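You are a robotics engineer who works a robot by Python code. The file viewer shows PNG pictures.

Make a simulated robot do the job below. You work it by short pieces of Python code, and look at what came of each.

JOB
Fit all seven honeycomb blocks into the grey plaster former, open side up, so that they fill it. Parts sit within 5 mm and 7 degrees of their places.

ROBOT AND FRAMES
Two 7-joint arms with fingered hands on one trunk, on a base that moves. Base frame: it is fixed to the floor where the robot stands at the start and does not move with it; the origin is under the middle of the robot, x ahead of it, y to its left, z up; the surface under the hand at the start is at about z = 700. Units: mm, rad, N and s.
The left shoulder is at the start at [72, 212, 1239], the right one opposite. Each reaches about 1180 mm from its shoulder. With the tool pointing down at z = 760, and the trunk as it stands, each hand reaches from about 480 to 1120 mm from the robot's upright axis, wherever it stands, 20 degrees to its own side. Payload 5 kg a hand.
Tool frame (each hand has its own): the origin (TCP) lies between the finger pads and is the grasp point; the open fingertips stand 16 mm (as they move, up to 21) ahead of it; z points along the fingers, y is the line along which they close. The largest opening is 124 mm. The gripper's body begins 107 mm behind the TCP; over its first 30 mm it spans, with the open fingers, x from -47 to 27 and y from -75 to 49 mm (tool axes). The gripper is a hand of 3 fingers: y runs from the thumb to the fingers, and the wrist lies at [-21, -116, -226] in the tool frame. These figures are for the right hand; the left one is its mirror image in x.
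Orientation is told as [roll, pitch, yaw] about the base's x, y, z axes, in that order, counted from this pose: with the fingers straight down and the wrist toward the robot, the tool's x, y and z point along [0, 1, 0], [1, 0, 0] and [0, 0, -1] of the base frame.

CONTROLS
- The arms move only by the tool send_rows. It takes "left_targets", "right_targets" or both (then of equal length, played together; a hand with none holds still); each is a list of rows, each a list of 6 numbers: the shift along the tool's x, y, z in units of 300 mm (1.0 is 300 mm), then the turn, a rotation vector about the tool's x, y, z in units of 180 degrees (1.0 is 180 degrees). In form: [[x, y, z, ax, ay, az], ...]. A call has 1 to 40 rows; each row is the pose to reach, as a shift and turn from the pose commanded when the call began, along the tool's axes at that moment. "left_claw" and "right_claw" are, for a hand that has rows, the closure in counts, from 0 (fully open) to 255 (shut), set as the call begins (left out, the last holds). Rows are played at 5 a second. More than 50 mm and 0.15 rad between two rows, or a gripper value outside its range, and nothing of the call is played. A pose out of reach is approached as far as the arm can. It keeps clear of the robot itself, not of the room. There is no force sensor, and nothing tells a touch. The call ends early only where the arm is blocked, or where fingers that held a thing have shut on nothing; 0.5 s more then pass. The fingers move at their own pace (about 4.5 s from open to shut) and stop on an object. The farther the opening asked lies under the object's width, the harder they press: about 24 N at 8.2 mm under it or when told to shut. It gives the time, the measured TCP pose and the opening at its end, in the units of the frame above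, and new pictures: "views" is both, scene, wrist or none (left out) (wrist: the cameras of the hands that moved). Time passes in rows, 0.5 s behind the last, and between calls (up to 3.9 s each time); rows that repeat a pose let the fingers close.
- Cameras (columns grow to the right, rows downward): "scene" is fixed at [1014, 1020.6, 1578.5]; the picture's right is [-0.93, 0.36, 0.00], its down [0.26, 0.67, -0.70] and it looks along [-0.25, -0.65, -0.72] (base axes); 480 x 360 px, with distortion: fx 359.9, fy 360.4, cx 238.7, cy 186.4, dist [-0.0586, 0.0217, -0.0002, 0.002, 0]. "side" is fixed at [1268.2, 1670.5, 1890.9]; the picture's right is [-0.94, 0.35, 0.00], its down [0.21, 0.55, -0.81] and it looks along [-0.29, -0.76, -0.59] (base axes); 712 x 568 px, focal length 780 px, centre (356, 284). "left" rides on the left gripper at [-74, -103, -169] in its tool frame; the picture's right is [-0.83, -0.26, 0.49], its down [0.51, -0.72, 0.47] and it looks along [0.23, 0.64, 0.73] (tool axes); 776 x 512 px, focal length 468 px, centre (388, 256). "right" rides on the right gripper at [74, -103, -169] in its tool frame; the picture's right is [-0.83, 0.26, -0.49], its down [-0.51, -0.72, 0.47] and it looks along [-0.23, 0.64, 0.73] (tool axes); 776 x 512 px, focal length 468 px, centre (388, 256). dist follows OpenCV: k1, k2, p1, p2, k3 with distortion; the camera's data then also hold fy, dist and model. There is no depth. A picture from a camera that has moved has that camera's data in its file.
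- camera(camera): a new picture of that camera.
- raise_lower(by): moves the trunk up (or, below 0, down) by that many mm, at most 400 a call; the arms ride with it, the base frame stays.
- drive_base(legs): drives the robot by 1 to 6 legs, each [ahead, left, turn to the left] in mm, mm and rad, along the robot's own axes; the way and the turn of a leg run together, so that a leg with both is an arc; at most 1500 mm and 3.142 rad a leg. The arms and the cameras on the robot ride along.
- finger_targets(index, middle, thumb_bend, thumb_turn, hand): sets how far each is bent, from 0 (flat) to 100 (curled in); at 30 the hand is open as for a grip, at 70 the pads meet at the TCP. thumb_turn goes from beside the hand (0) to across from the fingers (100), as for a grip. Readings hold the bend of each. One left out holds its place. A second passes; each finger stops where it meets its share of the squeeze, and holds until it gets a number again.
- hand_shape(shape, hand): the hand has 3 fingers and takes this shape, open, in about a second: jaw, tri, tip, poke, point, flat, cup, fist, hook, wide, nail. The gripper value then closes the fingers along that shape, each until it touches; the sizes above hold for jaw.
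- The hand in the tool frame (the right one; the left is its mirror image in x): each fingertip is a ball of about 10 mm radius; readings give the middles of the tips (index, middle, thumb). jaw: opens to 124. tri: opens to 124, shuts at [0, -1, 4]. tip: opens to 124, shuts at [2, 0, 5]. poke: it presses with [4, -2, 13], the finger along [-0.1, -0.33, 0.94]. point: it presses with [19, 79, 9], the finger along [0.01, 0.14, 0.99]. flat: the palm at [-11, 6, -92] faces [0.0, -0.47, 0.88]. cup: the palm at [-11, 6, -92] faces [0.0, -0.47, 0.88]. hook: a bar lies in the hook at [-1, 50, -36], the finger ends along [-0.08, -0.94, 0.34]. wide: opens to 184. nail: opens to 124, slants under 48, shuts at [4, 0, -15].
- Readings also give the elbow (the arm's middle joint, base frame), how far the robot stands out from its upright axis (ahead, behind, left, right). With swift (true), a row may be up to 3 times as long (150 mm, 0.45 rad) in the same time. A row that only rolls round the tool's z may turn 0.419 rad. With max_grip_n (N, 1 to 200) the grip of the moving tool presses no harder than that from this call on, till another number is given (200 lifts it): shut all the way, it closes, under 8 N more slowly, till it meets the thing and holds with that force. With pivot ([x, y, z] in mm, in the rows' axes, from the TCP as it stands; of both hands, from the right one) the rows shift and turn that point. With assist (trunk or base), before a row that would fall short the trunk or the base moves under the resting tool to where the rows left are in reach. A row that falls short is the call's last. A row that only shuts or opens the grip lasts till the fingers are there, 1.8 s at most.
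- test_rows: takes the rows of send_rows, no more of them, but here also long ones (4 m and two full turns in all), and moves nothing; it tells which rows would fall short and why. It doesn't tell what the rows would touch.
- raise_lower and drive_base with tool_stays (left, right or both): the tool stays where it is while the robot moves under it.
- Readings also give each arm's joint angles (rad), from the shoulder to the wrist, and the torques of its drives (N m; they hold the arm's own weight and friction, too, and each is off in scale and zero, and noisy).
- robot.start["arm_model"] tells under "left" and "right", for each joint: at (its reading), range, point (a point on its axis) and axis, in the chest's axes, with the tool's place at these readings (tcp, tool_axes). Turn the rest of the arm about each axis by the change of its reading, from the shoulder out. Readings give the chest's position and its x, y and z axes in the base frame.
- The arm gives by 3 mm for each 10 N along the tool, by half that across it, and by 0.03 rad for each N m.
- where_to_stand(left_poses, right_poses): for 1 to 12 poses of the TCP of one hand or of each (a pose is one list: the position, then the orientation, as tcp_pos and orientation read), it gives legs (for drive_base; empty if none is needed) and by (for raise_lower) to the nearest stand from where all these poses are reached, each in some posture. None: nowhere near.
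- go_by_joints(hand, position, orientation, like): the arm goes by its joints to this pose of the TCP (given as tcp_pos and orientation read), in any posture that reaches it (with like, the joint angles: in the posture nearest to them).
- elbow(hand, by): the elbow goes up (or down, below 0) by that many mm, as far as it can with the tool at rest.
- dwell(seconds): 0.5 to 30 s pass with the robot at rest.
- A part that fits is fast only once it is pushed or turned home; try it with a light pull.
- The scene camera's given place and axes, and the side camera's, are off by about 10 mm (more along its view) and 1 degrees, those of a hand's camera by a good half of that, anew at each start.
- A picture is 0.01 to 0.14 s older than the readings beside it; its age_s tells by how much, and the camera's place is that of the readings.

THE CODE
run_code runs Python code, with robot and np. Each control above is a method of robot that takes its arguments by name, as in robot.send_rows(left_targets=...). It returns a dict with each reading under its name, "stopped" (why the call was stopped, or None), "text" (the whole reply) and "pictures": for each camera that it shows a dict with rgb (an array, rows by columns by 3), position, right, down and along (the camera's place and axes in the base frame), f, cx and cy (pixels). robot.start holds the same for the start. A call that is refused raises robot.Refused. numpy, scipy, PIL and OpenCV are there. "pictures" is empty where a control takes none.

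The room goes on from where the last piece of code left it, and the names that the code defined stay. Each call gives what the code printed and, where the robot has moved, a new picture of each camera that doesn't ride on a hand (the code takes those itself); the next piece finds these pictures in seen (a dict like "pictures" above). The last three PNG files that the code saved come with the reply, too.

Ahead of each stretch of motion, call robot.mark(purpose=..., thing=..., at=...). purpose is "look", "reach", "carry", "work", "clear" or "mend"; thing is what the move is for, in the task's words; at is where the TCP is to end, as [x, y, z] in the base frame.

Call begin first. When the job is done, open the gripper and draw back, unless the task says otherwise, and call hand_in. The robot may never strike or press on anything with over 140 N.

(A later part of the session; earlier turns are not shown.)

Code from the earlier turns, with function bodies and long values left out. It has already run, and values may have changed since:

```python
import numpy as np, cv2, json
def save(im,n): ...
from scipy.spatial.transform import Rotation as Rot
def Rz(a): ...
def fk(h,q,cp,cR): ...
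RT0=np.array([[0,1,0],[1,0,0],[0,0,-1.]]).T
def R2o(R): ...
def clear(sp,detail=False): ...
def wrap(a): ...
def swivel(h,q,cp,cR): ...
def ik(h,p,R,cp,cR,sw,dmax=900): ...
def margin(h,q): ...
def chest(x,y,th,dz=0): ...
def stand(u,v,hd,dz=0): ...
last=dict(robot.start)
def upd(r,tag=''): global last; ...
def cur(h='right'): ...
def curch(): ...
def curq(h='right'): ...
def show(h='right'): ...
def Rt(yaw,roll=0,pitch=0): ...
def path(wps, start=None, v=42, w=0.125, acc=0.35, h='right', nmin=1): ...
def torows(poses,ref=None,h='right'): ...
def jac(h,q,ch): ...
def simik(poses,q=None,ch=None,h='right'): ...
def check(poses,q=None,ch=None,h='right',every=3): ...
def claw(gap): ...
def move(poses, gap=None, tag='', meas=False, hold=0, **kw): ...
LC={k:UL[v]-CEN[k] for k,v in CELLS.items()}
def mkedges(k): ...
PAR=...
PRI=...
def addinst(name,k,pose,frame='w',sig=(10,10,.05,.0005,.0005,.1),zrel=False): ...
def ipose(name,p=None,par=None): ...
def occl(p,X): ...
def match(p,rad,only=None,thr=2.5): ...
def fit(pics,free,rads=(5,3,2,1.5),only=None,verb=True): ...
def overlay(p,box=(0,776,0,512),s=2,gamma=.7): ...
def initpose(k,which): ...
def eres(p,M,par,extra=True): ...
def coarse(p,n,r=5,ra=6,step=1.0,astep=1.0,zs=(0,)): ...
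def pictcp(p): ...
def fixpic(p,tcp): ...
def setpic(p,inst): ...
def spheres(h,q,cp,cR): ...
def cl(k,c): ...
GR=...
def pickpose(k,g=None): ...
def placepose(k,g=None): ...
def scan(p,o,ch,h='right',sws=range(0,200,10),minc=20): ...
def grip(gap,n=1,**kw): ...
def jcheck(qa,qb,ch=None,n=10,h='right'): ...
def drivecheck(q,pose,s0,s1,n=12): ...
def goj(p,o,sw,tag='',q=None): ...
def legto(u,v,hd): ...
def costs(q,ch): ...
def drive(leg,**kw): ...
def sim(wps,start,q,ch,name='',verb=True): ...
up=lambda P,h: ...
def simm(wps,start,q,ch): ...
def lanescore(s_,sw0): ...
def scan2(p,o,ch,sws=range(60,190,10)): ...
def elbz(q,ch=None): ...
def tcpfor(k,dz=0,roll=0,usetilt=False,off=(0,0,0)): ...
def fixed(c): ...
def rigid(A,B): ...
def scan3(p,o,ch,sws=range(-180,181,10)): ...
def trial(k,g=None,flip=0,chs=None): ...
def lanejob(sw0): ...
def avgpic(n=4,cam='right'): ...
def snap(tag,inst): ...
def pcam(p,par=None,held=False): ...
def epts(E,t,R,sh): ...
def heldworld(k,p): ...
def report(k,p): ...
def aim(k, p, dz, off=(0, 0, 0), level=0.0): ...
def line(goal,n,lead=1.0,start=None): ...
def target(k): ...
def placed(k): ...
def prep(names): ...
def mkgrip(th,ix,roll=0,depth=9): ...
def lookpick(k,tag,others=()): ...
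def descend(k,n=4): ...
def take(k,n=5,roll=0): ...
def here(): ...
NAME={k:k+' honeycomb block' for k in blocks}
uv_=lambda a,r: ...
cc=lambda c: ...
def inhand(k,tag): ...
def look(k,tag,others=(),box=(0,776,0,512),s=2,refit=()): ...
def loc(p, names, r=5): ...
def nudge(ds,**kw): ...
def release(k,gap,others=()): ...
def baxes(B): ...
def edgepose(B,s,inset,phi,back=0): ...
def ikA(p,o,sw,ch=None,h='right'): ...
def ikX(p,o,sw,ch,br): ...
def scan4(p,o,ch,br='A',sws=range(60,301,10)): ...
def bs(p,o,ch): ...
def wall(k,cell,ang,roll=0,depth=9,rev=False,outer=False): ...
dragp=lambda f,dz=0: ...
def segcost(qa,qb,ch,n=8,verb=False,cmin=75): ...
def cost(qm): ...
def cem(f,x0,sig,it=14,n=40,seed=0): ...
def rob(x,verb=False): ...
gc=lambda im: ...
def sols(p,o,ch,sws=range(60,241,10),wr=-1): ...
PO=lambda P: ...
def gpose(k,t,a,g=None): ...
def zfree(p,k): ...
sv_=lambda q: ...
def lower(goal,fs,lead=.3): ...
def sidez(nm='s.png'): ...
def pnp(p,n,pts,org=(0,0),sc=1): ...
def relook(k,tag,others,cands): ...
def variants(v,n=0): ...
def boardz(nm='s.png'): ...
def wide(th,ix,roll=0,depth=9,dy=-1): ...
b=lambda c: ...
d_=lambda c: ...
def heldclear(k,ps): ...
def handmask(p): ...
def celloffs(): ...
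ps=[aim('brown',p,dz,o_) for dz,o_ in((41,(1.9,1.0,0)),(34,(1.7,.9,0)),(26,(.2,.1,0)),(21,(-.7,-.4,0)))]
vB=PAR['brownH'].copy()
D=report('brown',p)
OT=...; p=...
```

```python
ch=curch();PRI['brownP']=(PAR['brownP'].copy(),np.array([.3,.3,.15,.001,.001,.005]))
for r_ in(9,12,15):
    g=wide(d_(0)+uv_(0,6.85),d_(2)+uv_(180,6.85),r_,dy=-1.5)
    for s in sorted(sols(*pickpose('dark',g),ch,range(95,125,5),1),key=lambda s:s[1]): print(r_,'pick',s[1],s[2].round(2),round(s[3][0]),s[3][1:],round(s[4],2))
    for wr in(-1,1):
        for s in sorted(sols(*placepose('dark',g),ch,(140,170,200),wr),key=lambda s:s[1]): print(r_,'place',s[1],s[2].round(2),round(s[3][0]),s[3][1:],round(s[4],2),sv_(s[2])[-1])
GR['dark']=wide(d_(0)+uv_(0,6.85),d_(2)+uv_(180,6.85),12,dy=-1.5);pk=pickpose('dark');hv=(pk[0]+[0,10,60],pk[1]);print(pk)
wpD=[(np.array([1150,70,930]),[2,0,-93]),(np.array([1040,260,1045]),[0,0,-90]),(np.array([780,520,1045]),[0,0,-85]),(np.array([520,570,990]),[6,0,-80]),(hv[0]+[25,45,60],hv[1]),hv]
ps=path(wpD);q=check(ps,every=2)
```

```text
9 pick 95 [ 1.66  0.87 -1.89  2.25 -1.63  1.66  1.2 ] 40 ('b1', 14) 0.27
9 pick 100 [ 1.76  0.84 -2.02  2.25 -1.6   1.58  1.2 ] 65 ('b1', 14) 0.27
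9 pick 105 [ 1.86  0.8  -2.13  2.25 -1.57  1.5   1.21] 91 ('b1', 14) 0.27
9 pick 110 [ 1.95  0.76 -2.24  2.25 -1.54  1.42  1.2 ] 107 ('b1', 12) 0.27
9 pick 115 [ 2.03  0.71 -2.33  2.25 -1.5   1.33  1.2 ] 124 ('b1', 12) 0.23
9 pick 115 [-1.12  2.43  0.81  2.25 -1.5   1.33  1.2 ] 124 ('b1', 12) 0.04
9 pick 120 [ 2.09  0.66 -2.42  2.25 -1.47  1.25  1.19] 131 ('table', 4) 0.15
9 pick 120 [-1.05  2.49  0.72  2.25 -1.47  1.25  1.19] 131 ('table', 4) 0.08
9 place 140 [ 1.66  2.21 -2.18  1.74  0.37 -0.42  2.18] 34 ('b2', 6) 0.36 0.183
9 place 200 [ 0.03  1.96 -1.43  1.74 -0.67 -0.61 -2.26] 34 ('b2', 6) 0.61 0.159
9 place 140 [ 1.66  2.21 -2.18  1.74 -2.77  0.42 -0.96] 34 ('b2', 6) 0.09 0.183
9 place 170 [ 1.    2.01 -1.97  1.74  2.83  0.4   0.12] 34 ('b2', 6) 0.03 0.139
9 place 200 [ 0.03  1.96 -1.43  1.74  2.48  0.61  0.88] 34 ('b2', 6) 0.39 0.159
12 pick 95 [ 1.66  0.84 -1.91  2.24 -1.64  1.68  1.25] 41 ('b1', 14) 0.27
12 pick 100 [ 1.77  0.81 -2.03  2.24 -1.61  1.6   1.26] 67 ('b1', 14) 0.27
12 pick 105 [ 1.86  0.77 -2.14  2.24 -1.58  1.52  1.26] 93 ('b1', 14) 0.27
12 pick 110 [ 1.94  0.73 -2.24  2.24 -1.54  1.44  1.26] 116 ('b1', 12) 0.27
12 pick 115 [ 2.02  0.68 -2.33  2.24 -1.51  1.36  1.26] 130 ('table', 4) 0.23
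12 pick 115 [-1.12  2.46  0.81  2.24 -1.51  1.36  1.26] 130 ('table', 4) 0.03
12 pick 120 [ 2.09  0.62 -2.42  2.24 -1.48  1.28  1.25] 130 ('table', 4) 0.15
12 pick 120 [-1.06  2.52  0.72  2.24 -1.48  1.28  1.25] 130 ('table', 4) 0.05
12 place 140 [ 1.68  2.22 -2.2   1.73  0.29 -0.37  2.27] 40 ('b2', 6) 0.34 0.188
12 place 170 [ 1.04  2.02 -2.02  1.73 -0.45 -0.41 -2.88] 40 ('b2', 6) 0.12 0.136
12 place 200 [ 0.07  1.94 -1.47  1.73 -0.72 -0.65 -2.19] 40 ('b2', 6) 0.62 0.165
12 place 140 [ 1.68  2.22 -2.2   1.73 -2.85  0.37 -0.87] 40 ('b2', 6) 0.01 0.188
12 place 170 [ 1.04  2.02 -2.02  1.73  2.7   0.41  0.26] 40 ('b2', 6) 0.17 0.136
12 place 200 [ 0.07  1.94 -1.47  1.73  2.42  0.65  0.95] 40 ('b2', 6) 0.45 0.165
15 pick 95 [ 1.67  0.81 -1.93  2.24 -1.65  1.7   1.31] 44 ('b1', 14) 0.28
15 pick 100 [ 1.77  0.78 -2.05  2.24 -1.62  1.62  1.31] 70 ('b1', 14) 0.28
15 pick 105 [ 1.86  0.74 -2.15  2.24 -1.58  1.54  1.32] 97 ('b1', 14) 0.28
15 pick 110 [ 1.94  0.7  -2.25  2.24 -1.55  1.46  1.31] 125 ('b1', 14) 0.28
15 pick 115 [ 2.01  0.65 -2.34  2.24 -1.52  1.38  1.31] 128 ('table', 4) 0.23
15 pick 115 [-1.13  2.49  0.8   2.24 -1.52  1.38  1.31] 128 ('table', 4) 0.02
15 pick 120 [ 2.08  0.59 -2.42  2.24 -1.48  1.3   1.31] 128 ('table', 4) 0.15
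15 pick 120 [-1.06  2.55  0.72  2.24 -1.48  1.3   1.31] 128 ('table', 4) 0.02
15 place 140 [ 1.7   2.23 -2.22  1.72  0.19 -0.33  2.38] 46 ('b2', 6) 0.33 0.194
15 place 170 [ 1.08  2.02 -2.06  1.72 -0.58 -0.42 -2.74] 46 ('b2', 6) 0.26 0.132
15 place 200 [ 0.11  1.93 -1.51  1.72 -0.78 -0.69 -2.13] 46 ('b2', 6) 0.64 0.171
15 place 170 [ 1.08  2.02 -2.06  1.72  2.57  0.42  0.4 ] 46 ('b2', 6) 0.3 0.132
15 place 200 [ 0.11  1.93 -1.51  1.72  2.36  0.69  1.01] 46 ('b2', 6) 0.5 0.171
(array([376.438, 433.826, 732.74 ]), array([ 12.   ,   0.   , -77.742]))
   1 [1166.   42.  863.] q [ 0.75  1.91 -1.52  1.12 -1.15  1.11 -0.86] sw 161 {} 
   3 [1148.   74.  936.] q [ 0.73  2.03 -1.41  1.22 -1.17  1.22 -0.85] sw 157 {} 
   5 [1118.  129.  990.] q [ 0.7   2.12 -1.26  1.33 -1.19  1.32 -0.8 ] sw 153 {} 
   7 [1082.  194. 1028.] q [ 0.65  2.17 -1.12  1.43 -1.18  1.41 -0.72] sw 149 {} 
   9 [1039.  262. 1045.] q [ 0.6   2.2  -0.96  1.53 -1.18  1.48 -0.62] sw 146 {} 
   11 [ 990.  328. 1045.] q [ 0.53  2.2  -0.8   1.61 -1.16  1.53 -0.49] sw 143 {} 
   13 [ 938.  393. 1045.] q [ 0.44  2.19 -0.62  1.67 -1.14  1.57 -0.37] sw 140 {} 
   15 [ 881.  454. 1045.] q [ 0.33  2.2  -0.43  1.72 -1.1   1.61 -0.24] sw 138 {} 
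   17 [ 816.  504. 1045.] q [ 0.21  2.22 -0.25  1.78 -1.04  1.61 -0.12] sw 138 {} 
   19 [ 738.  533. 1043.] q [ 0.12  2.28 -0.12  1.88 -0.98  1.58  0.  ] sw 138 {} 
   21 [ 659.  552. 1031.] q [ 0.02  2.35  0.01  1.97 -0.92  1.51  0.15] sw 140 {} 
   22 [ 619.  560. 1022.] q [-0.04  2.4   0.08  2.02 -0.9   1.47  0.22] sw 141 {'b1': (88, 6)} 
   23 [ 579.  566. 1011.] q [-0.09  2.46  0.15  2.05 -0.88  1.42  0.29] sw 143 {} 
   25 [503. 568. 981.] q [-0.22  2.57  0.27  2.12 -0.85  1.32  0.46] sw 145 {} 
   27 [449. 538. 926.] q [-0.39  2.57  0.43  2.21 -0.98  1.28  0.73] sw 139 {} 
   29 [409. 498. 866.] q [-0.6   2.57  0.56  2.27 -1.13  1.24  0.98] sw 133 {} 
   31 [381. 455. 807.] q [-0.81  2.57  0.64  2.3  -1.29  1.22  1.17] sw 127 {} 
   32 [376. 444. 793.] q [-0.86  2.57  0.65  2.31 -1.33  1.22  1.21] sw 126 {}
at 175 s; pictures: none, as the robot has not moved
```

```python
qp=[s[2] for s in sols(*pk,ch,[105],1) if s[2][2]<-1][0]
e,q=sim([hv],PO(pk),qp,ch,'hover');qhv=q
cands=[('hv',hv,qhv)]
for nm,P_ in(('a',(hv[0]+[25,55,70],hv[1])),('b',(np.array([500,580,1000]),np.array([12,10,-78.]))),('c',(np.array([750,560,1070]),np.array([15,15,-78.])))):
    e,q=sim([P_],e,q,ch,nm);cands.append((nm,P_,q))
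for wp1 in([(np.array([1150,70,930]),[4,0,-92])],[(np.array([1150,70,930]),[4,0,-92]),(np.array([1080,190,1040]),[10,4,-86])]):
    e1,qa=sim(wp1,cur(),curq(),ch,'rise')
    for nm,P_,q in cands: print(nm,end=' ');segcost(qa,q,ch,n=16,verb=True)
jcheck(qa,cands[2][2])
```

```text
hover         n=3 sw 104..105->104 j2 0.78..0.80 j4min 2.26 marg j4:0.20 dq 0.05 {} [ 1.95  0.8  -2.09  2.31 -1.47  1.58  1.27] 
a             n=4 sw 104..104->104 j2 0.82..0.86 j4min 2.27 marg j4:0.21 dq 0.05 {} [ 2.08  0.86 -2.03  2.27 -1.33  1.69  1.15] 
b             n=6 sw 99..104->99 j2 0.89..1.10 j4min 2.21 marg j6:0.13 dq 0.06 {} [ 2.34  1.1  -1.92  2.21 -1.3   1.88  0.89] 
c             n=8 sw 93..98->93 j2 1.13..1.44 j4min 2.02 marg j1:0.00 dq 0.25 {} [ 2.97  1.44 -2.43  2.02 -1.59  2.01  0.31] ERR
rise          n=5 sw 158..164->158 j2 1.85..2.03 j4min 1.08 marg j2:0.53 dq 0.06 {} [ 0.73  2.03 -1.42  1.25 -1.2   1.17 -0.81] 
hv dev 228 sink 170 clear -65 self 299 L 1037 A 1.16
a dev 239 sink 209 clear -55 self 357 L 1046 A 1.25
b dev 245 sink 209 clear -55 self 453 L 1018 A 1.22
c dev 242 sink 172 clear -41 self 450 L 879 A 1.10
rise          n=9 sw 152..164->152 j2 1.85..2.29 j4min 1.08 marg j2:0.28 dq 0.09 {} [ 0.69  2.29 -1.19  1.61 -1.27  1.18 -0.61] 
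hv dev 204 sink 107 clear -47 self 299 L 937 A 1.25
a dev 213 sink 140 clear -28 self 357 L 931 A 1.33
b dev 222 sink 202 clear -28 self 416 L 883 A 1.24
c dev 247 sink 223 clear -26 self 413 L 791 A 1.13
  0.00 [1080.  190. 1040.] [ 10.   4. -86.] sw 152 {}
  0.10 [1020.  201.  949.] [  3.   8. -94.] sw 144 {'b2': (19, 6)}
  0.20 [949. 238. 875.] [  -4.    9. -100.] sw 136 {'b2': (-13, 8)}
  0.30 [873. 292. 826.] [ -10.    8. -103.] sw 128 {'b2': (7, 8)}
  0.40 [796. 352. 801.] [ -14.    7. -104.] sw 120 {'b2': (-11, 9)}
  0.50 [722. 411. 800.] [ -16.    6. -102.] sw 112 {'b1': (68, 2), 'b2': (29, 9)}
  0.60 [656. 464. 818.] [-16.   5. -98.] sw 105 {'b1': (1, 2), 'b2': (85, 9)}
  0.70 [600. 508. 850.] [-13.   5. -93.] sw 100 {'b1': (-22, 6)}
  0.80 [555. 541. 893.] [ -7.   6. -88.] sw 97 {'b1': (41, 6)}
  0.90 [522. 564. 944.] [  1.   8. -83.] sw 97 {}
  1.00 [ 500.  580. 1000.] [ 12.  10. -78.] sw 99 {}
at 175 s; pictures: none, as the robot has not moved
```

```python
top=(np.array([1070,220,1045]),np.array([10,10,-80.]))
for sw in(100,110,120):
    for s in sols(*top,ch,[sw],1):
        qt=s[2]
        if qt[2]>0: continue
        print(sw,qt.round(2),end=' ');segcost(curq(),qt,ch,n=14,verb=True)
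        for pit,yw in((20,-78),(15,-55)):
            wpD=[(np.array([790,510,1045]),[15,pit,yw]),(np.array([520,590,985]),[12,pit,(yw-78)/2]),(hv[0]+[25,55,65],hv[1]+[0,5,0]),hv]
            e,q=sim(wpD,PO(top),qt,ch,'  across');e,q=sim([pk],e,q,ch,'  down')
```

```text
100 [ 1.72  2.12 -1.37  1.66 -1.83  1.74 -0.66] dev 59 sink 0 clear 55 self 450 L 347 A 0.43
  across      n=25 sw 85..99->85 j2 0.89..2.11 j4min 1.69 marg j6:0.00 dq 0.10 {'b1': (34, 17, 'r24')} [ 1.54  0.89 -1.63  2.31 -1.58  1.89  1.28] 
  down        n=3 sw 85..86->86 j2 0.87..0.88 j4min 2.24 marg j6:0.14 dq 0.06 {'b1': (3, 17, 'r2')} [ 1.46  0.87 -1.68  2.24 -1.7   1.82  1.24] 
  across      n=25 sw 88..124->124 j2 1.61..2.54 j4min 1.69 marg j6:0.01 dq 1.81 {} [-0.89  2.54  0.68  2.31 -1.35  1.26  1.22] 
  down        n=3 sw 124..125->124 j2 2.55..2.57 j4min 2.24 marg j2:0.00 dq 0.05 {} [-1.01  2.57  0.66  2.24 -1.45  1.21  1.24] 
110 [ 1.49  2.15 -1.3   1.66 -1.72  1.61 -0.64] dev 51 sink 0 clear 56 self 443 L 340 A 0.39
  across      n=25 sw 85..109->85 j2 0.89..2.14 j4min 1.69 marg j6:0.00 dq 0.36 {'b1': (34, 17, 'r24')} [ 1.54  0.89 -1.63  2.31 -1.58  1.88  1.28] 
  down        n=3 sw 86..86->86 j2 0.87..0.88 j4min 2.24 marg j6:0.14 dq 0.06 {'b1': (4, 17, 'r2')} [ 1.47  0.87 -1.69  2.24 -1.7   1.82  1.24] 
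  across      n=25 sw 90..130->126 j2 1.64..2.57 j4min 1.69 marg j2:0.00 dq 1.16 {} [-0.86  2.57  0.65  2.31 -1.33  1.22  1.21] 
  down        n=3 sw 124..126->124 j2 2.57..2.57 j4min 2.24 marg j2:0.00 dq 0.07 {} [-1.01  2.57  0.66  2.24 -1.45  1.21  1.24] 
120 [ 1.28  2.19 -1.25  1.66 -1.6   1.48 -0.62] dev 41 sink 0 clear 59 self 433 L 332 A 0.36
  across      n=25 sw 86..119->86 j2 0.89..2.18 j4min 1.69 marg j6:0.00 dq 0.67 {'b1': (37, 17, 'r24')} [ 1.56  0.89 -1.65  2.31 -1.58  1.87  1.28] 
  down        n=3 sw 86..87->87 j2 0.87..0.88 j4min 2.24 marg j6:0.15 dq 0.06 {'b1': (6, 17, 'r2')} [ 1.48  0.87 -1.7   2.24 -1.7   1.81  1.24] 
  across      n=25 sw 89..119->119 j2 1.60..2.48 j4min 1.69 marg j6:0.00 dq 1.47 {} [-0.95  2.48  0.77  2.31 -1.39  1.34  1.23] 
  down        n=3 sw 119..120->120 j2 2.49..2.52 j4min 2.24 marg j2:0.05 dq 0.05 {} [-1.06  2.52  0.73  2.24 -1.48  1.28  1.25]
at 175 s; pictures: none, as the robot has not moved
```

```python
qa0=curq();qA=cands[1][2]
for nm,qe in(('hv',qhv),('a',qA)):
    f=lambda x:segcost(qa0,x,ch,n=8,cmin=60)+segcost(x,qe,ch,n=18,cmin=60)+3e4*max(0,.33-margin('right',x))**2
    v,x=cem(f,[1.9,2.0,-1.35,1.6,-1.8,1.6,-.4],.15,it=16,n=36);print(nm,v,x);segcost(qa0,x,ch,n=20,verb=True);segcost(x,qe,ch,n=40,verb=True)
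    if nm=='hv': xh=x;jcheck(qa0,x,n=5);jcheck(x,qe)
    else: xa=x
```

```text
hv 2219.1862662826306 [ 1.9    1.985 -1.255  1.779 -1.497  1.286 -0.569]
dev 128 sink 10 clear 49 self 462 L 698 A 1.15
dev 173 sink 0 clear 53 self 299 L 809 A 1.39
  0.00 [1172.   32.  809.] [  4.   1. -93.] sw 165 {}
  0.20 [1132.  167.  802.] [  1.  13. -91.] sw 147 {'b2': (67, 1)}
  0.40 [1093.  298.  840.] [ -1.  25. -87.] sw 130 {'b2': (60, 3)}
  0.60 [1052.  408.  917.] [  2.  37. -81.] sw 114 {'b2': (50, 4)}
  0.80 [1010.  486. 1023.] [ 10.  48. -71.] sw 100 {'b2': (69, 6)}
  1.00 [ 967.  525. 1144.] [ 27.  56. -54.] sw 86 {}
  0.00 [ 967.  525. 1144.] [ 27.  56. -54.] sw 86 {}
  0.10 [ 895.  583. 1080.] [ 11.  55. -67.] sw 88 {'b2': (85, 6)}
  0.20 [ 817.  623. 1021.] [ -0.  51. -77.] sw 91 {'b2': (73, 6)}
  0.30 [735. 645. 967.] [ -8.  44. -82.] sw 93 {}
  0.40 [655. 650. 920.] [-11.  37. -85.] sw 95 {'b1': (57, 4)}
  0.50 [581. 638. 880.] [-11.  30. -86.] sw 96 {'b1': (57, 5)}
  0.60 [515. 612. 847.] [-10.  22. -85.] sw 98 {'b1': (67, 5)}
  0.70 [460. 577. 822.] [ -6.  15. -84.] sw 99 {'b1': (88, 14)}
  0.80 [419. 534. 805.] [ -1.   9. -82.] sw 101 {}
  0.90 [391. 489. 795.] [  5.   4. -80.] sw 102 {}
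  1.00 [376. 444. 793.] [ 12.   0. -78.] sw 104 {}
a 1801.1291094683752 [ 1.888  1.913 -1.219  1.659 -1.515  1.569 -0.589]
dev 123 sink 10 clear 52 self 466 L 654 A 0.93
dev 151 sink 0 clear 54 self 357 L 738 A 1.08
at 175 s; pictures: none, as the robot has not moved
```

```python
PB=(np.array([470,570,960]),np.array([10,14,-78.]))
e,qB=sim([(hv[0]+[22,50,65],hv[1]+[0,4,0]),PB],PO(hv),qhv,ch,'back')
f=lambda x:segcost(qa0,x,ch,n=8,cmin=80)+segcost(x,qB,ch,n=18,cmin=80)+3e4*max(0,.33-margin('right',x))**2
v,xt=cem(f,[1.9,2.0,-1.35,1.6,-1.7,1.6,-.5],.12,it=16,n=36);print(v,xt);segcost(qa0,xt,ch,n=20,verb=True);segcost(xt,qB,ch,n=40,verb=True);jcheck(qa0,xt,n=5);jcheck(xt,qB,n=8)
e,q=sim([(hv[0]+[22,50,65],hv[1]+[0,4,0]),hv],PO(PB),qB,ch,'to hover');e,q=sim([pk],e,q,ch,'down');print(clear(spheres('right',q,*ch),True))
spL=spheres('left',curq('left'),*ch)
for qq in(qB,qhv,q):
    spR=spheres('right',qq,*ch)[:20];print((np.linalg.norm(spR[:,None,:3]-spL[None,:,:3],axis=2)-spR[:,None,3]-spL[None,:,3]).min())
```

```text
back          n=7 sw 100..104->100 j2 0.82..1.09 j4min 2.28 marg j4:0.20 dq 0.07 {} [ 2.28  1.09 -1.93  2.28 -1.37  1.76  0.95] 
1574.217093193369 [ 2.175  2.127 -1.365  1.591 -1.536  1.664 -0.681]
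dev 93 sink 0 clear 74 self 452 L 496 A 0.91
dev 145 sink 0 clear 75 self 445 L 736 A 0.79
  0.00 [1172.   32.  809.] [  4.   1. -93.] sw 165 {}
  0.20 [1146.  143.  834.] [  1.  12. -93.] sw 146 {}
  0.40 [1121.  233.  889.] [ -2.  22. -92.] sw 127 {'b2': (81, 4)}
  0.60 [1097.  295.  963.] [ -2.  32. -90.] sw 109 {'b2': (75, 5)}
  0.80 [1074.  326. 1044.] [  0.  41. -87.] sw 92 {}
  1.00 [1050.  326. 1120.] [  6.  50. -83.] sw 74 {'wall': (78, 19)}
  0.00 [1050.  326. 1120.] [  6.  50. -83.] sw 74 {'wall': (78, 19)}
  0.12 [ 989.  429. 1097.] [  0.  48. -86.] sw 77 {}
  0.25 [ 914.  511. 1074.] [ -4.  44. -87.] sw 80 {}
  0.38 [ 831.  572. 1052.] [ -6.  39. -88.] sw 83 {}
  0.50 [ 744.  610. 1029.] [ -5.  34. -87.] sw 86 {}
  0.62 [ 660.  626. 1008.] [ -4.  29. -85.] sw 89 {'b1': (84, 5)}
  0.75 [584. 622. 989.] [ -0.  23. -83.] sw 93 {}
  0.88 [520. 602. 972.] [  4.  18. -80.] sw 96 {}
  1.00 [470. 570. 960.] [ 10.  14. -78.] sw 100 {}
to hover      n=7 sw 100..104->104 j2 0.80..1.06 j4min 2.29 marg j4:0.20 dq 0.07 {} [ 1.95  0.8  -2.1   2.31 -1.47  1.58  1.27] 
down          n=3 sw 104..105->105 j2 0.77..0.80 j4min 2.24 marg j4:0.22 dq 0.05 {} [ 1.86  0.77 -2.14  2.24 -1.58  1.52  1.26] 
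{'table': (82, 6)}
453.40326773798006
368.65853663152484
390.48306027512194
at 175 s; pictures: none, as the robot has not moved
```

```python
robot.mark(purpose='reach',thing=NAME['dark'],at=pk[0].tolist())
def gojq(q):
    p_,R,_,_=fk('right',q,*curch());return goj(p_,np.degrees(R2o(R)),None,q=q)
def jmin(qa,qb,k=None):
    out=[]
    for q in qa+np.linspace(0,1,41)[1:,None]*(qb-qa):
        p_,R,_,_=fk('right',q,*curch());out.append(min([clear(np.vstack([spheres('right',q,*curch()),np.r_[p_,45]]))[0]]+(heldclear(k,[(p_,R)]) if k else [])))
    return min(out)
print(jmin(curq(),xt));assert jmin(curq(),xt)>55
gojq(xt)
print(jmin(curq(),qB));assert jmin(curq(),qB)>50 and not last['stopped']
goj(*PB,None,q=qB)
wp=[(hv[0]+[22,50,65],hv[1]+[0,4,0]),hv]
e,q=sim(wp,cur(),curq(),curch(),'to hover');e,q=sim([pk],e,q,curch(),'down');print(clear(spheres('right',q,*curch()),True))
```

```text
69.89386056070849
asked q [ 2.175  2.127 -1.365  1.591 -1.536  1.664 -0.681]
t 180.1 stopped None tcp [1050.9, 326.5, 1119.9] ori [  6.07  50.08 -82.51] gap 47.1 [[0.7, 34.2, 5.3], [-12.3, -4.2, -56.9], [-0.3, -35.0, 3.3]] [54.0, 93.0, 55.0, 100.0]
  q [ 2.105  2.135 -1.346  1.588 -1.501  1.623 -0.688] sw 77.3 clear {'wall': (74, 19)} chest [ 121.5  171.8 1247.7] base [118.1, 117.6, 1.477] tq [-7.45, -0.49, 11.42, 2.91, 0.08, -0.28, 0.09]
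50.70666965782979
asked q [ 2.277  1.09  -1.932  2.279 -1.375  1.757  0.946]
t 184.2 stopped None tcp [470.0, 569.9, 959.2] ori [ 10.08  13.87 -78.04] gap 47.0 [[0.7, 34.2, 5.3], [-12.3, -4.2, -56.9], [-0.3, -35.0, 3.3]] [54.0, 93.0, 55.0, 100.0]
  q [ 2.199  1.098 -1.857  2.276 -1.393  1.787  0.953] sw 97.7 clear {} chest [ 122.1  171.1 1250. ] base [118.1, 117.6, 1.477] tq [26.74, -2.01, 9.04, 1.76, 0.37, 0.91, 0.16]
to hover      n=7 sw 98..101->101 j2 0.82..1.07 j4min 2.28 marg j4:0.20 dq 0.07 {} [ 1.89  0.82 -2.03  2.3  -1.49  1.62  1.27] 
down          n=3 sw 101..102->102 j2 0.79..0.81 j4min 2.23 marg j4:0.23 dq 0.05 {} [ 1.8   0.79 -2.08  2.23 -1.6   1.56  1.26] 
{'b1': (79, 17), 'table': (82, 6)}
at 184 s; pictures: scene, side
```

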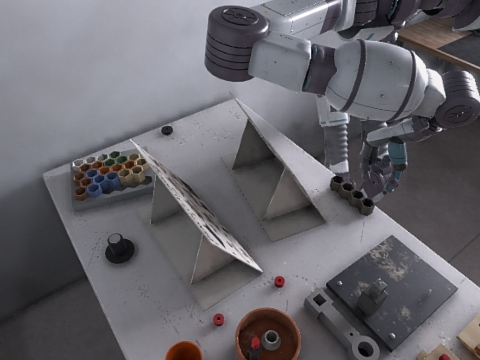

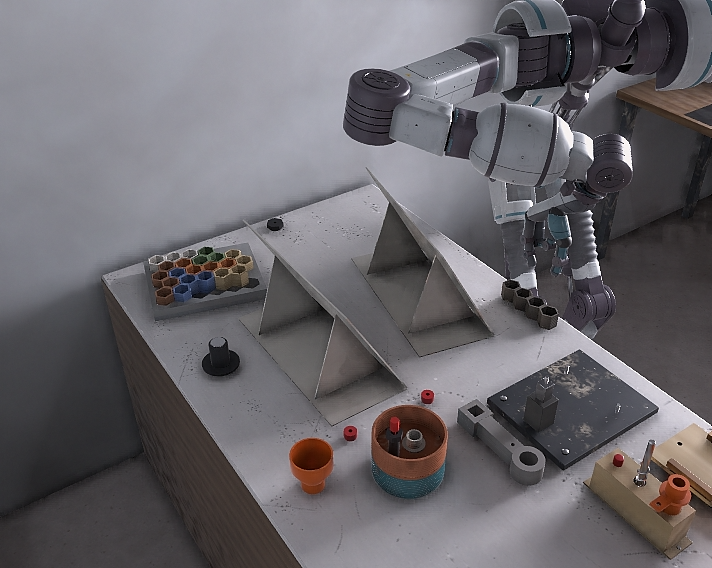

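```python
move(path(wp),gap=61,meas=True)
p=lookpick('dark','dark hover');zfree(p,'dark0')
e,q=sim([pickpose('dark')],cur(),curq(),curch(),'down');print(clear(spheres('right',q,*curch()),True))
```

```text
t 186.1 stopped None tcp [377.7, 444.2, 792.5] ori [ 12.2    0.23 -77.64] gap 60.2 [[0.5, 40.5, 4.8], [-12.3, -4.2, -56.9], [0.2, -41.3, 3.9]] [49.0, 93.0, 51.0, 100.0]
  q [ 1.897  0.824 -2.039  2.306 -1.499  1.621  1.271] sw 101.5 clear {} chest [ 121.7  172.4 1248.6] base [118.1, 117.6, 1.477] tq [28.79, 2.01, 7.53, 9.13, 0.92, 0.79, 0.2]
  coarse dark0 73 3.37 [-1.5  2.   0. ] 0.0
  dark hover {'dark0': (65, 0.24)}
   dark0 [380.89 417.52   0.01  -0.01  -0.   -76.17] +- [0.06 0.09 0.05 0.03 0.03 0.07]
   moved [-1.31   1.938 -0.007 -0.     0.     0.001]
  dark hover {'dark0': (67, 0.18)}
   dark0 [380.9  417.95   0.81  -0.     0.   -76.21] +- [0.05 0.17 0.33 0.03 0.03 0.07]
down          n=3 sw 102..102->102 j2 0.79..0.81 j4min 2.24 marg j4:0.22 dq 0.04 {} [ 1.81  0.79 -2.08  2.24 -1.59  1.56  1.26] 
{'b1': (81, 17), 'table': (83, 6)}
at 186 s; pictures: scene, side, w.png
```

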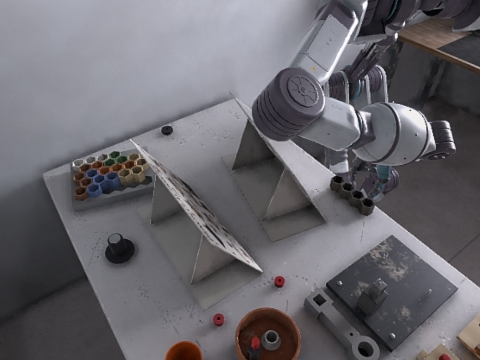

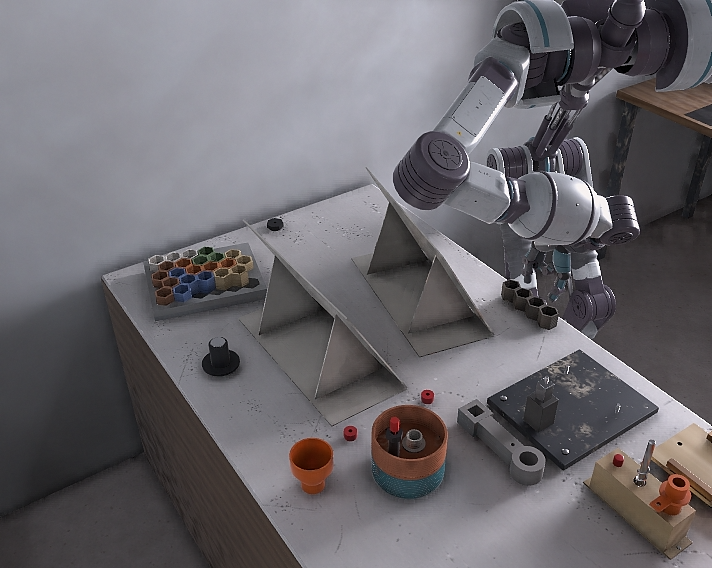

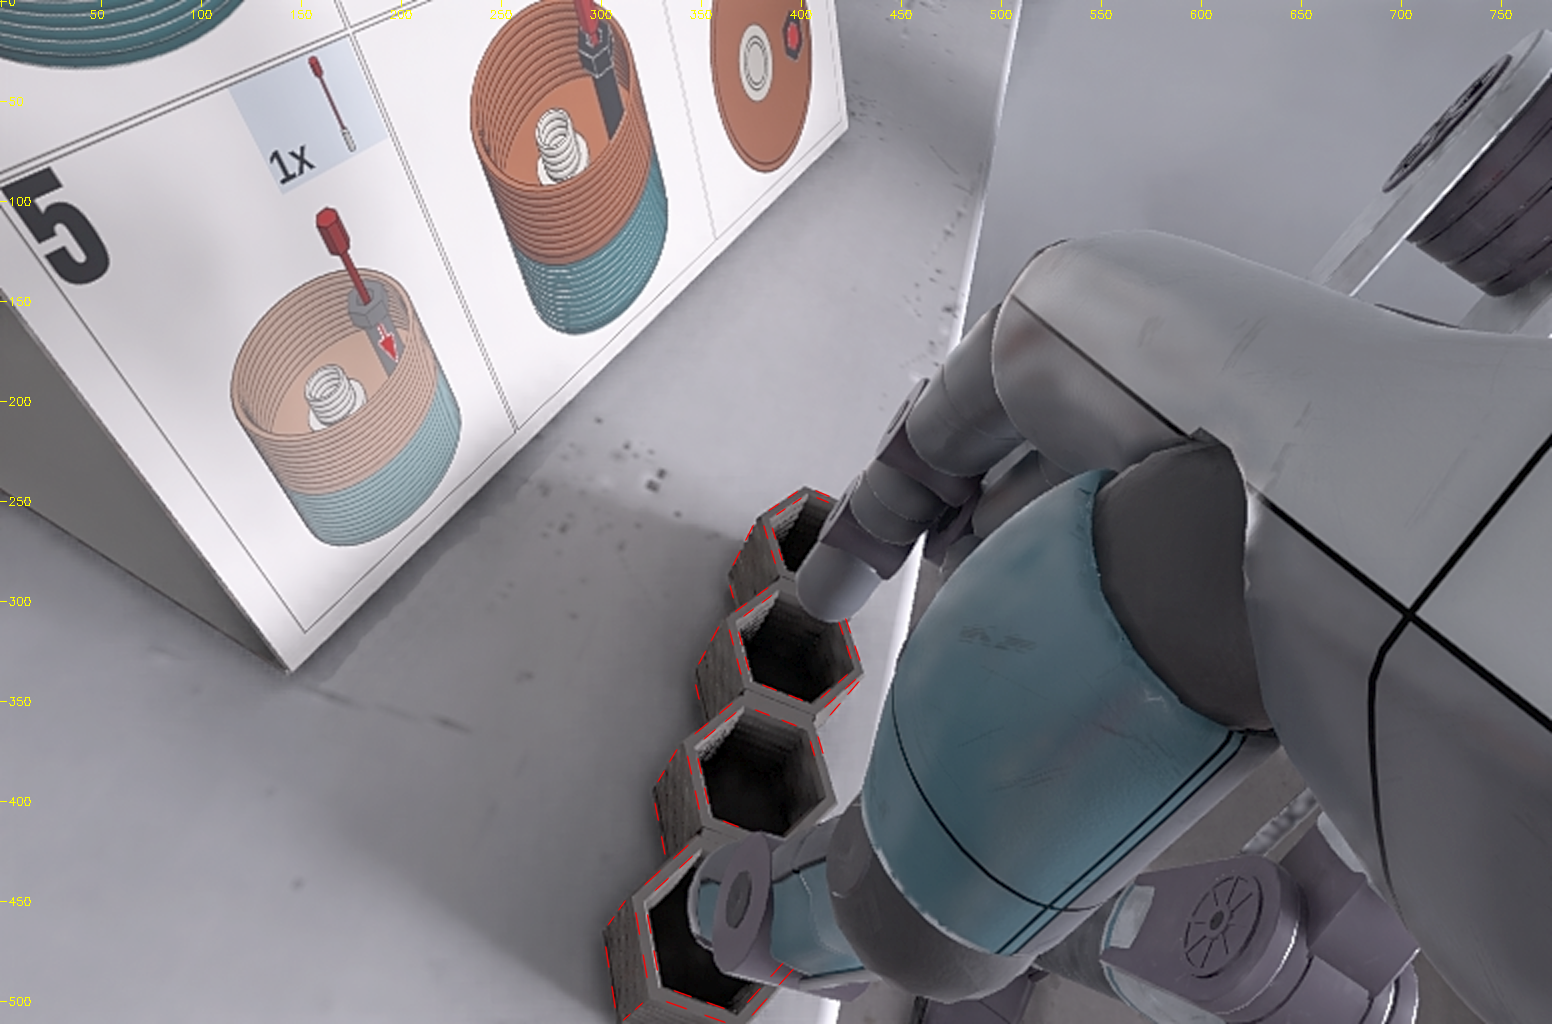

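```python
GR['dark']['depth']=10
descend('dark')
p=lookpick('dark','dark down');d=cur()[0]-pickpose('dark')[0];print(d)
if np.abs(d).max()<2.6 and not last['stopped']: p=take('dark',n=4)
```

```text
3 [375. 436. 733.] q [ 1.81  0.79 -2.08  2.23 -1.59  1.56  1.26] sw 102 {'b1': (81, 17), 'table': (82, 6)} 
t 187.3 stopped None tcp [372.7, 435.7, 733.6] ori [ 11.8   -0.23 -77.64] gap 60.3 [[0.5, 40.5, 4.8], [-12.3, -4.2, -56.9], [0.2, -41.3, 3.9]] [50.0, 93.0, 51.0, 100.0]
  q [ 1.812  0.785 -2.08   2.236 -1.587  1.56   1.257] sw 102.2 clear {'b1': (82, 17), 'table': (83, 6)} chest [ 121.6  172.7 1248.1] base [118.1, 117.6, 1.477] tq [28.09, 3.66, 6.68, 11.07, 1.21, 0.76, 0.27]
  coarse dark0 68 2.93 [0. 1. 0.] 0.0
  dark down {'dark0': (60, 0.14)}
   dark0 [380.84 418.99   0.66   0.     0.   -76.21] +- [0.05 0.13 0.2  0.03 0.03 0.06]
   moved [-0.062  1.047 -0.142  0.    -0.     0.   ]
[-2.468 -1.553  1.213]
t 189.3 stopped None tcp [372.7, 435.7, 733.4] ori [ 11.8   -0.11 -77.64] gap 44.4 [[1.3, 31.1, 4.7], [-12.3, -4.7, -69.6], [-0.1, -33.6, 3.0]] [55.0, 100.0, 56.0, 100.0]
  q [ 1.81   0.785 -2.08   2.236 -1.588  1.56   1.257] sw 102.2 clear {'b1': (81, 17), 'table': (83, 6)} chest [ 121.6  172.7 1248.2] base [118.1, 117.6, 1.477] tq [27.8, 2.74, 6.26, 10.32, 1.1, 0.9, 0.24]
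  coarse darkH 64 2.67 [-0.5  0.5  0. ] 0.0
  dark shut {'darkH': (52, 0.19)}
   darkH [ 17.89   6.5    8.43 -11.86   0.37   1.35] +- [0.17 0.13 0.31 0.27 0.17 0.08]
at 189 s; pictures: scene, side, w.png
```

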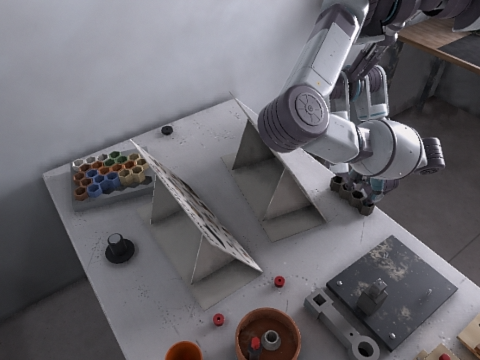

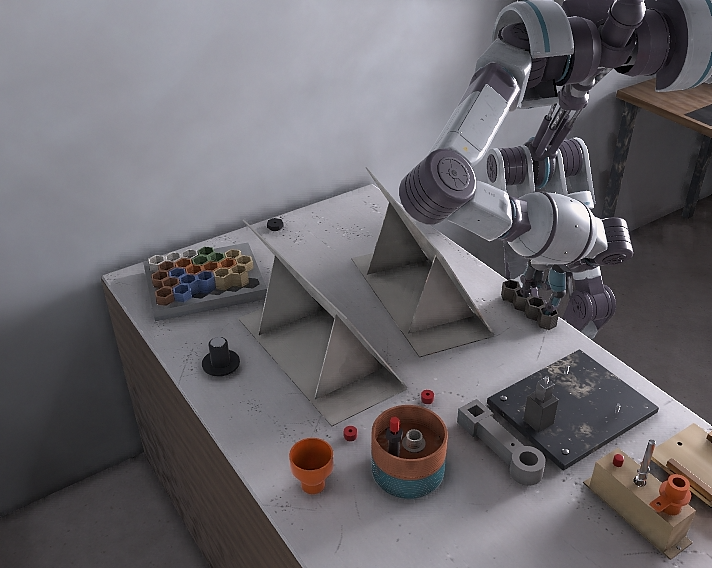

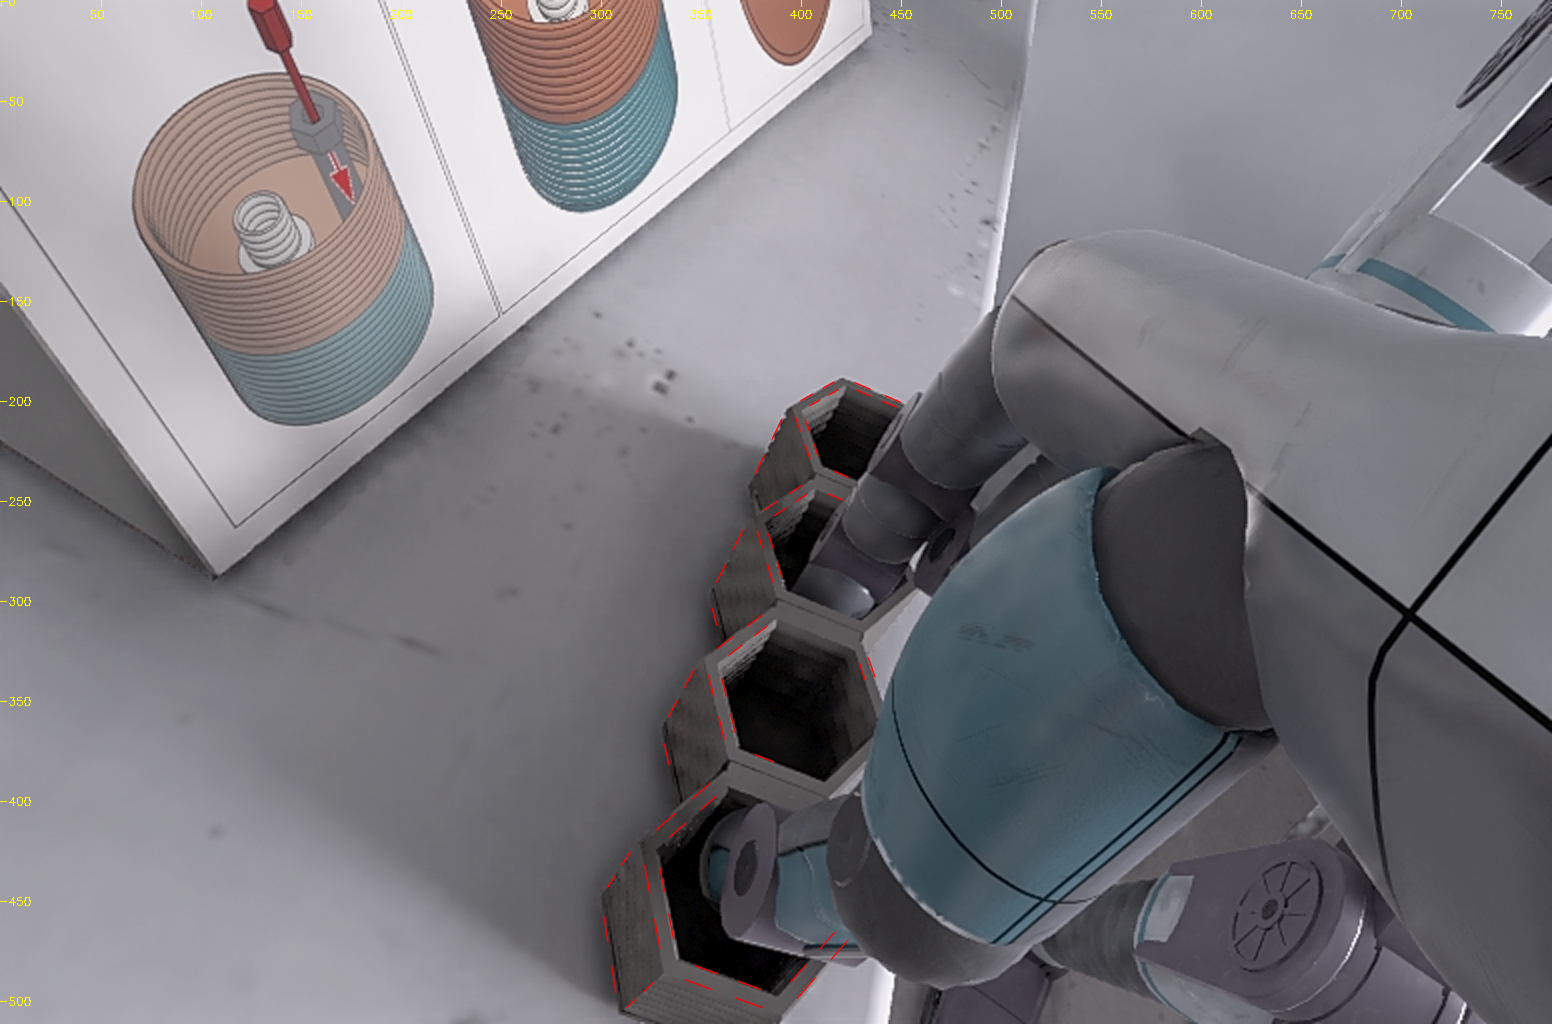

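```python
ch=curch();p0=cur()[0];o0=np.degrees(R2o(cur()[1]));pl=tcpfor('dark',60,usetilt=True,off=(-1,2.5,0));print(pl)
PL=(np.array([520,590,1020]),np.array([8,14,-50.]))
wpL=[(p0+[0,3,40],o0),(p0+[35,65,135],o0+[0,4,5]),PL]
e,qL=sim(wpL,cur(),curq(),ch,'lift');print(heldclear('dark',path(wpL)))
for yw in(-35,-10):
    ps=path([(np.array([790,520,1075]),[8,10,yw]),(np.array([1020,230,1075]),[10,3,-5]),(pl[0]+[10,-15,150],pl[1]),pl],start=e);check(ps,qL,every=4);print(heldclear('dark',ps))
for sw,wr in((180,-1),(195,-1),(128,1)):
    for s in sols(*pl,ch,[sw],wr):
        print(sw,s[2].round(2),s[3],end=' ');segcost(qL,s[2],ch,n=20,verb=True);print(jmin(qL,s[2],'dark'));e2,q2=sim([up(pl,-60)],PO(pl),s[2],ch,'down');print(sv_(q2)[-1])
```

```text
(array([1031.622,  109.668,  804.693]), array([11.862, -0.366, -3.04 ]))
lift          n=11 sw 95..102->95 j2 0.79..1.21 j4min 2.26 marg j6:0.08 dq 0.17 {} [ 2.33  1.21 -1.83  2.29 -1.49  1.93  0.34] 
[79, 99, 99, 99, 99, 99, 85, 76, 68, 64, 63]
   3 [ 651.  572. 1054.] q [ 2.68  1.44 -2.11  2.22 -1.64  2.01 -0.12] sw 91 {} 
   7 [ 802.  514. 1075.] q [ 2.97  1.68 -2.34  2.03 -2.01  2.01 -0.76] sw 81 {} ERR
   11 [ 923.  404. 1075.] q [ 2.65  2.04 -1.77  2.06 -2.24  1.95 -1.48] sw 66 {} 
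   15 [1008.  265. 1075.] q [ 2.6   2.29 -1.57  1.96 -2.26  1.71 -2.04] sw 59 {'wall': (70, 19)} 
   19 [1038.  124. 1013.] q [ 2.62  2.55 -1.53  1.9  -2.25  1.47 -2.35] sw 56 {'wall': (30, 19)} 
   23 [1037.   99.  858.] q [-0.82  2.22 -1.27  1.83 -0.83 -1.09 -1.51] sw -117 {'b2': (79, 8)} 
   25 [1032.  110.  805.] q [-0.86  2.18 -1.14  1.8  -0.75 -1.03 -1.6 ] sw -121 {'b2': (66, 8)} 
[52, 36, 39, 62, 88, 99, 99, 73, 59, 55, 59, 63, 66, 68, 69, 70, 70, 58, 44, 44, 56, 59, 59, 60, 61, 62]
   3 [ 649.  572. 1053.] q [ 2.42  1.51 -1.82  2.27 -1.78  1.99 -0.44] sw 88 {} 
   7 [ 800.  515. 1075.] q [ 2.46  1.82 -1.74  2.17 -2.03  1.89 -1.21] sw 78 {} 
   11 [ 922.  405. 1075.] q [ 2.45  2.07 -1.64  2.07 -2.15  1.76 -1.63] sw 72 {} 
   15 [1008.  266. 1075.] q [ 2.44  2.29 -1.53  1.96 -2.18  1.61 -1.98] sw 66 {'wall': (49, 19)} 
   19 [1038.  125. 1013.] q [ 2.48  2.55 -1.54  1.9  -2.19  1.37 -2.28] sw 64 {'wall': (6, 19)} 
   23 [1037.   99.  858.] q [-0.81  2.21 -1.28  1.83 -0.83 -1.08 -1.52] sw -118 {'b2': (79, 8)} 
   25 [1032.  110.  805.] q [-0.84  2.18 -1.15  1.8  -0.76 -1.02 -1.61] sw -122 {'b2': (66, 8)} 
[52, 40, 51, 77, 99, 99, 82, 64, 56, 56, 61, 63, 67, 68, 69, 70, 71, 59, 44, 44, 56, 59, 59, 60, 61, 62]
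180 [ 0.68  2.08 -1.81  1.8  -0.64 -0.44 -2.55] (np.float64(69.32735881932942), 'b2', 6) dev 247 sink 116 clear -33 self 437 L 988 A 2.98
-42.176327285577194
down          n=3 sw -179..-178->-178 j2 1.96..2.05 j4min 1.73 marg j7:0.44 dq 0.06 {'b2': (40, 9, 'r2')} [ 0.68  1.96 -1.83  1.73 -0.61 -0.5  -2.56] 
0.138
195 [ 0.27  2.05 -1.62  1.8  -0.77 -0.58 -2.22] (np.float64(69.31828157937926), 'b2', 6) dev 286 sink 148 clear -54 self 443 L 1030 A 2.87
-53.5969929431659
down          n=3 sw -165..-165->-165 j2 1.94..2.02 j4min 1.73 marg j2:0.54 dq 0.05 {'b2': (40, 9, 'r2')} [ 0.25  1.94 -1.58  1.73 -0.69 -0.61 -2.3 ] 
0.156
128 [ 1.75  2.36 -2.08  1.8  -2.5   0.45 -1.35] (np.float64(17.086584870090746), 'wall', 16) dev 188 sink 21 clear -34 self 426 L 860 A 1.33
-40.94368995045848
down          n=3 sw 126..127->126 j2 2.33..2.35 j4min 1.73 marg j2:0.21 dq 0.07 {'wall': (15, 19, 'r1'), 'b2': (40, 9, 'r2')} [ 1.91  2.33 -2.21  1.73 -2.61  0.46 -1.31] 
0.19
at 189 s; pictures: none, as the robot has not moved
```

```python
PL=(np.array([470,575,985]),np.array([8,14,-60.]));wpL=[(p0+[0,3,40],o0),(p0+[28,60,135],o0+[0,4,4]),PL]
e,qL=sim(wpL,cur(),curq(),ch,'lift');print(heldclear('dark',path(wpL)))
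qE=sols(*pl,ch,[180],-1)[0][2]
v_=PAR['darkH'];Rh_=Rot.from_rotvec([v_[3],v_[4],0]).as_matrix()@Rz(v_[5]);XH=(np.c_[LC['dark']*42.11,-20*np.ones(4)]@Rh_.T+v_[:3])@RT0;ZH=RT0.T@Rh_[:,2]
def seg2(qa,qb,n,verb=False,cmin=75):
    Q=qa+np.linspace(0,1,n+1)[:,None]*(qb-qa);F=[fk('right',q,*ch) for q in Q];P=np.array([f[0] for f in F])
    d=P[-1]-P[0];t=np.clip((P-P[0])@d/(d@d),0,1);dev=np.linalg.norm(P-P[0]-t[:,None]*d,axis=1).max();sink=min(P[0,2],P[-1,2])-P[:,2].min()
    c=np.array([clear(np.vstack([spheres('right',q,*ch),np.c_[XH@f[1].T+f[0],31*np.ones(4)]]))[0] for q,f in zip(Q[1:],F[1:])]);tilt=max(np.degrees(np.arccos((f[1]@ZH)[2].clip(-1,1))) for f in F)
    L=np.linalg.norm(np.diff(P,axis=0),axis=1).sum();A=sum(np.linalg.norm(Rot.from_matrix(a[1]@b[1].T).as_rotvec()) for a,b in zip(F[1:],F[:-1]))
    if verb: print(f'dev {dev:.0f} sink {sink:.0f} tilt {tilt:.0f} L {L:.0f} A {A:.2f}',c.round(0))
    return L+120*A+15*np.sum((qb-qa)**2)+.2*max(0,dev-150)**2+.5*max(0,sink-20)**2+.3*np.sum(np.maximum(0,cmin-c)**2)+max(0,tilt-28)**2
f=lambda x:seg2(qL,x,16)+seg2(x,qE,12)+3e4*max(0,.25-margin('right',x))**2
R3=[]
for P_,O_,sw in(([960,400,1130],[10,10,-15],110),([850,520,1130],[10,10,-20],105)):
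    x0=[s[2] for s in sols(np.array(P_),np.array(O_),ch,[sw],1) if s[2][2]<0][0];R3.append(cem(f,x0,.15,it=16,n=36));print(R3[-1])
xm=min(R3,key=lambda t:t[0])[1];seg2(qL,xm,24,True);seg2(xm,qE,24,True);jcheck(qL,xm,n=5);jcheck(xm,qE,n=8)
```

```text
lift          n=9 sw 97..102->97 j2 0.79..1.12 j4min 2.26 marg j6:0.16 dq 0.14 {} [ 2.26  1.12 -1.84  2.32 -1.43  1.85  0.65] 
[80, 99, 99, 99, 99, 99, 99, 87, 85]
(np.float64(8673.513350648953), array([ 1.084,  2.075, -0.442,  1.228, -1.697,  0.85 , -2.115]))
(np.float64(17040.199056673864), array([ 1.212,  1.791, -0.335,  2.383, -1.625,  1.436, -0.857]))
dev 209 sink 9 tilt 48 L 1030 A 2.30 [ 86.  88.  93. 100. 110. 108. 109. 121. 131. 118.  99.  74.  55.  63.  97. 142. 186. 215. 207. 200. 196. 194. 194. 195.]
dev 214 sink 0 tilt 28 L 926 A 0.94 [198. 201. 204. 206. 209. 211. 213. 215. 193. 164. 138. 115.  96.  82.  75.  60.  46.  27.   6.  -7.  -6.  12.  37.  62.]
  0.00 [470. 575. 985.] [  8.  14. -60.] sw 97 {}
  0.20 [530. 662. 978.] [ -6.  31. -58.] sw 90 {}
  0.40 [ 688.  708. 1008.] [  3.  46. -46.] sw 88 {}
  0.60 [ 896.  679. 1087.] [ 29.  41. -18.] sw 89 {}
  0.80 [1081.  590. 1239.] [40. 14. -4.] sw 91 {}
  1.00 [1183.  495. 1465.] [ 31. -21.   5.] sw 93 {}
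  0.00 [1183.  495. 1465.] [ 31. -21.   5.] sw 93 {}
  0.12 [1172.  535. 1355.] [ 27. -18.  13.] sw 104 {}
  0.25 [1155.  546. 1240.] [ 25. -14.  19.] sw 115 {}
  0.38 [1136.  530. 1130.] [24. -9. 21.] sw 125 {}
  0.50 [1116.  488. 1029.] [24. -4. 20.] sw 135 {}
  0.62 [1095.  422.  942.] [23. -1. 17.] sw 146 {'b2': (78, 8)}
  0.75 [1076.  335.  873.] [21.  2. 12.] sw 156 {'b2': (27, 1)}
  0.88 [1055.  230.  826.] [18.  2.  5.] sw 168 {'b2': (-6, 2)}
  1.00 [1032.  110.  805.] [12. -0. -3.] sw 180 {'b2': (66, 8)}
at 189 s; pictures: none, as the robot has not moved
```

```python
for T1 in((np.array([980,400,1085]),np.array([12,8,-8.])),(np.array([1060,320,1085]),np.array([12,5,-5.]))):
    wpL=[(p0+[0,3,40],o0),(p0+[28,60,135],o0+[0,5,6]),(np.array([490,585,1000]),[10,18,-50]),(np.array([760,560,1085]),[14,18,-18]),T1]
    e,qL=sim(wpL,cur(),curq(),ch,'cross');print(heldclear('dark',path(wpL)))
    for d in([30,-20,120],[50,-10,200],[70,0,260]):
        H2=(pl[0]+d,pl[1]);e2,qH=sim([H2],PO(pl),qE,ch,'',False);print(d,qH.round(2),end=' ');seg2(qL,qH,14,True)
```

```text
cross         n=23 sw 71..102->71 j2 0.80..2.07 j4min 1.93 marg j6:0.08 dq 0.21 {} [ 2.44  2.07 -1.6   1.93 -2.13  1.67 -1.7 ] 
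[80, 99, 99, 99, 99, 99, 88, 82, 71, 53, 42, 55, 83, 99, 99, 78, 60, 55, 62, 70, 77, 80, 81]
[30, -20, 120] [ 0.84  2.31 -1.81  1.79 -0.83 -0.19 -2.47] dev 176 sink 64 tilt 27 L 534 A 1.09 [ 38.  -2. -19. -21. -23. -25. -29. -27. -24. -25. -20. -19.  25.  70.]
[50, -10, 200] [ 0.91  2.42 -1.73  1.76 -0.85  0.01 -2.49] dev 162 sink 96 tilt 26 L 489 A 0.98 [ 40.   4. -18. -20. -22. -23. -26. -29. -28. -21. -15.   1.  31.  69.]
[70, 0, 260] [ 0.96  2.48 -1.64  1.71 -0.84  0.17 -2.53] dev 155 sink 126 tilt 25 L 472 A 0.92 [ 43.   9. -15. -20. -21. -22. -24. -27. -31. -26. -10.  19.  56. 100.]
cross         n=26 sw 68..102->68 j2 0.80..2.16 j4min 1.78 marg j6:0.08 dq 0.21 {} [ 2.43  2.16 -1.55  1.78 -2.15  1.54 -1.98] 
[80, 99, 99, 99, 99, 99, 88, 83, 72, 54, 42, 52, 79, 99, 99, 81, 61, 54, 60, 70, 77, 81, 86, 86, 89, 99]
[30, -20, 120] [ 0.84  2.31 -1.81  1.79 -0.83 -0.19 -2.47] dev 150 sink 39 tilt 19 L 438 A 0.92 [ 59.  27.  -3. -23. -23. -22. -22. -23. -26. -30. -27.  -6.  31.  70.]
[50, -10, 200] [ 0.91  2.42 -1.73  1.76 -0.85  0.01 -2.49] dev 130 sink 66 tilt 18 L 374 A 0.79 [ 60.  32.   6. -13. -17. -15. -14. -13. -13. -15. -12.  10.  36.  69.]
[70, 0, 260] [ 0.96  2.48 -1.64  1.71 -0.84  0.17 -2.53] dev 122 sink 94 tilt 17 L 348 A 0.72 [ 62.  36.  15.  -1. -10. -11. -11. -13. -11.  -4.  13.  37.  67. 100.]
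at 189 s; pictures: none, as the robot has not moved
```

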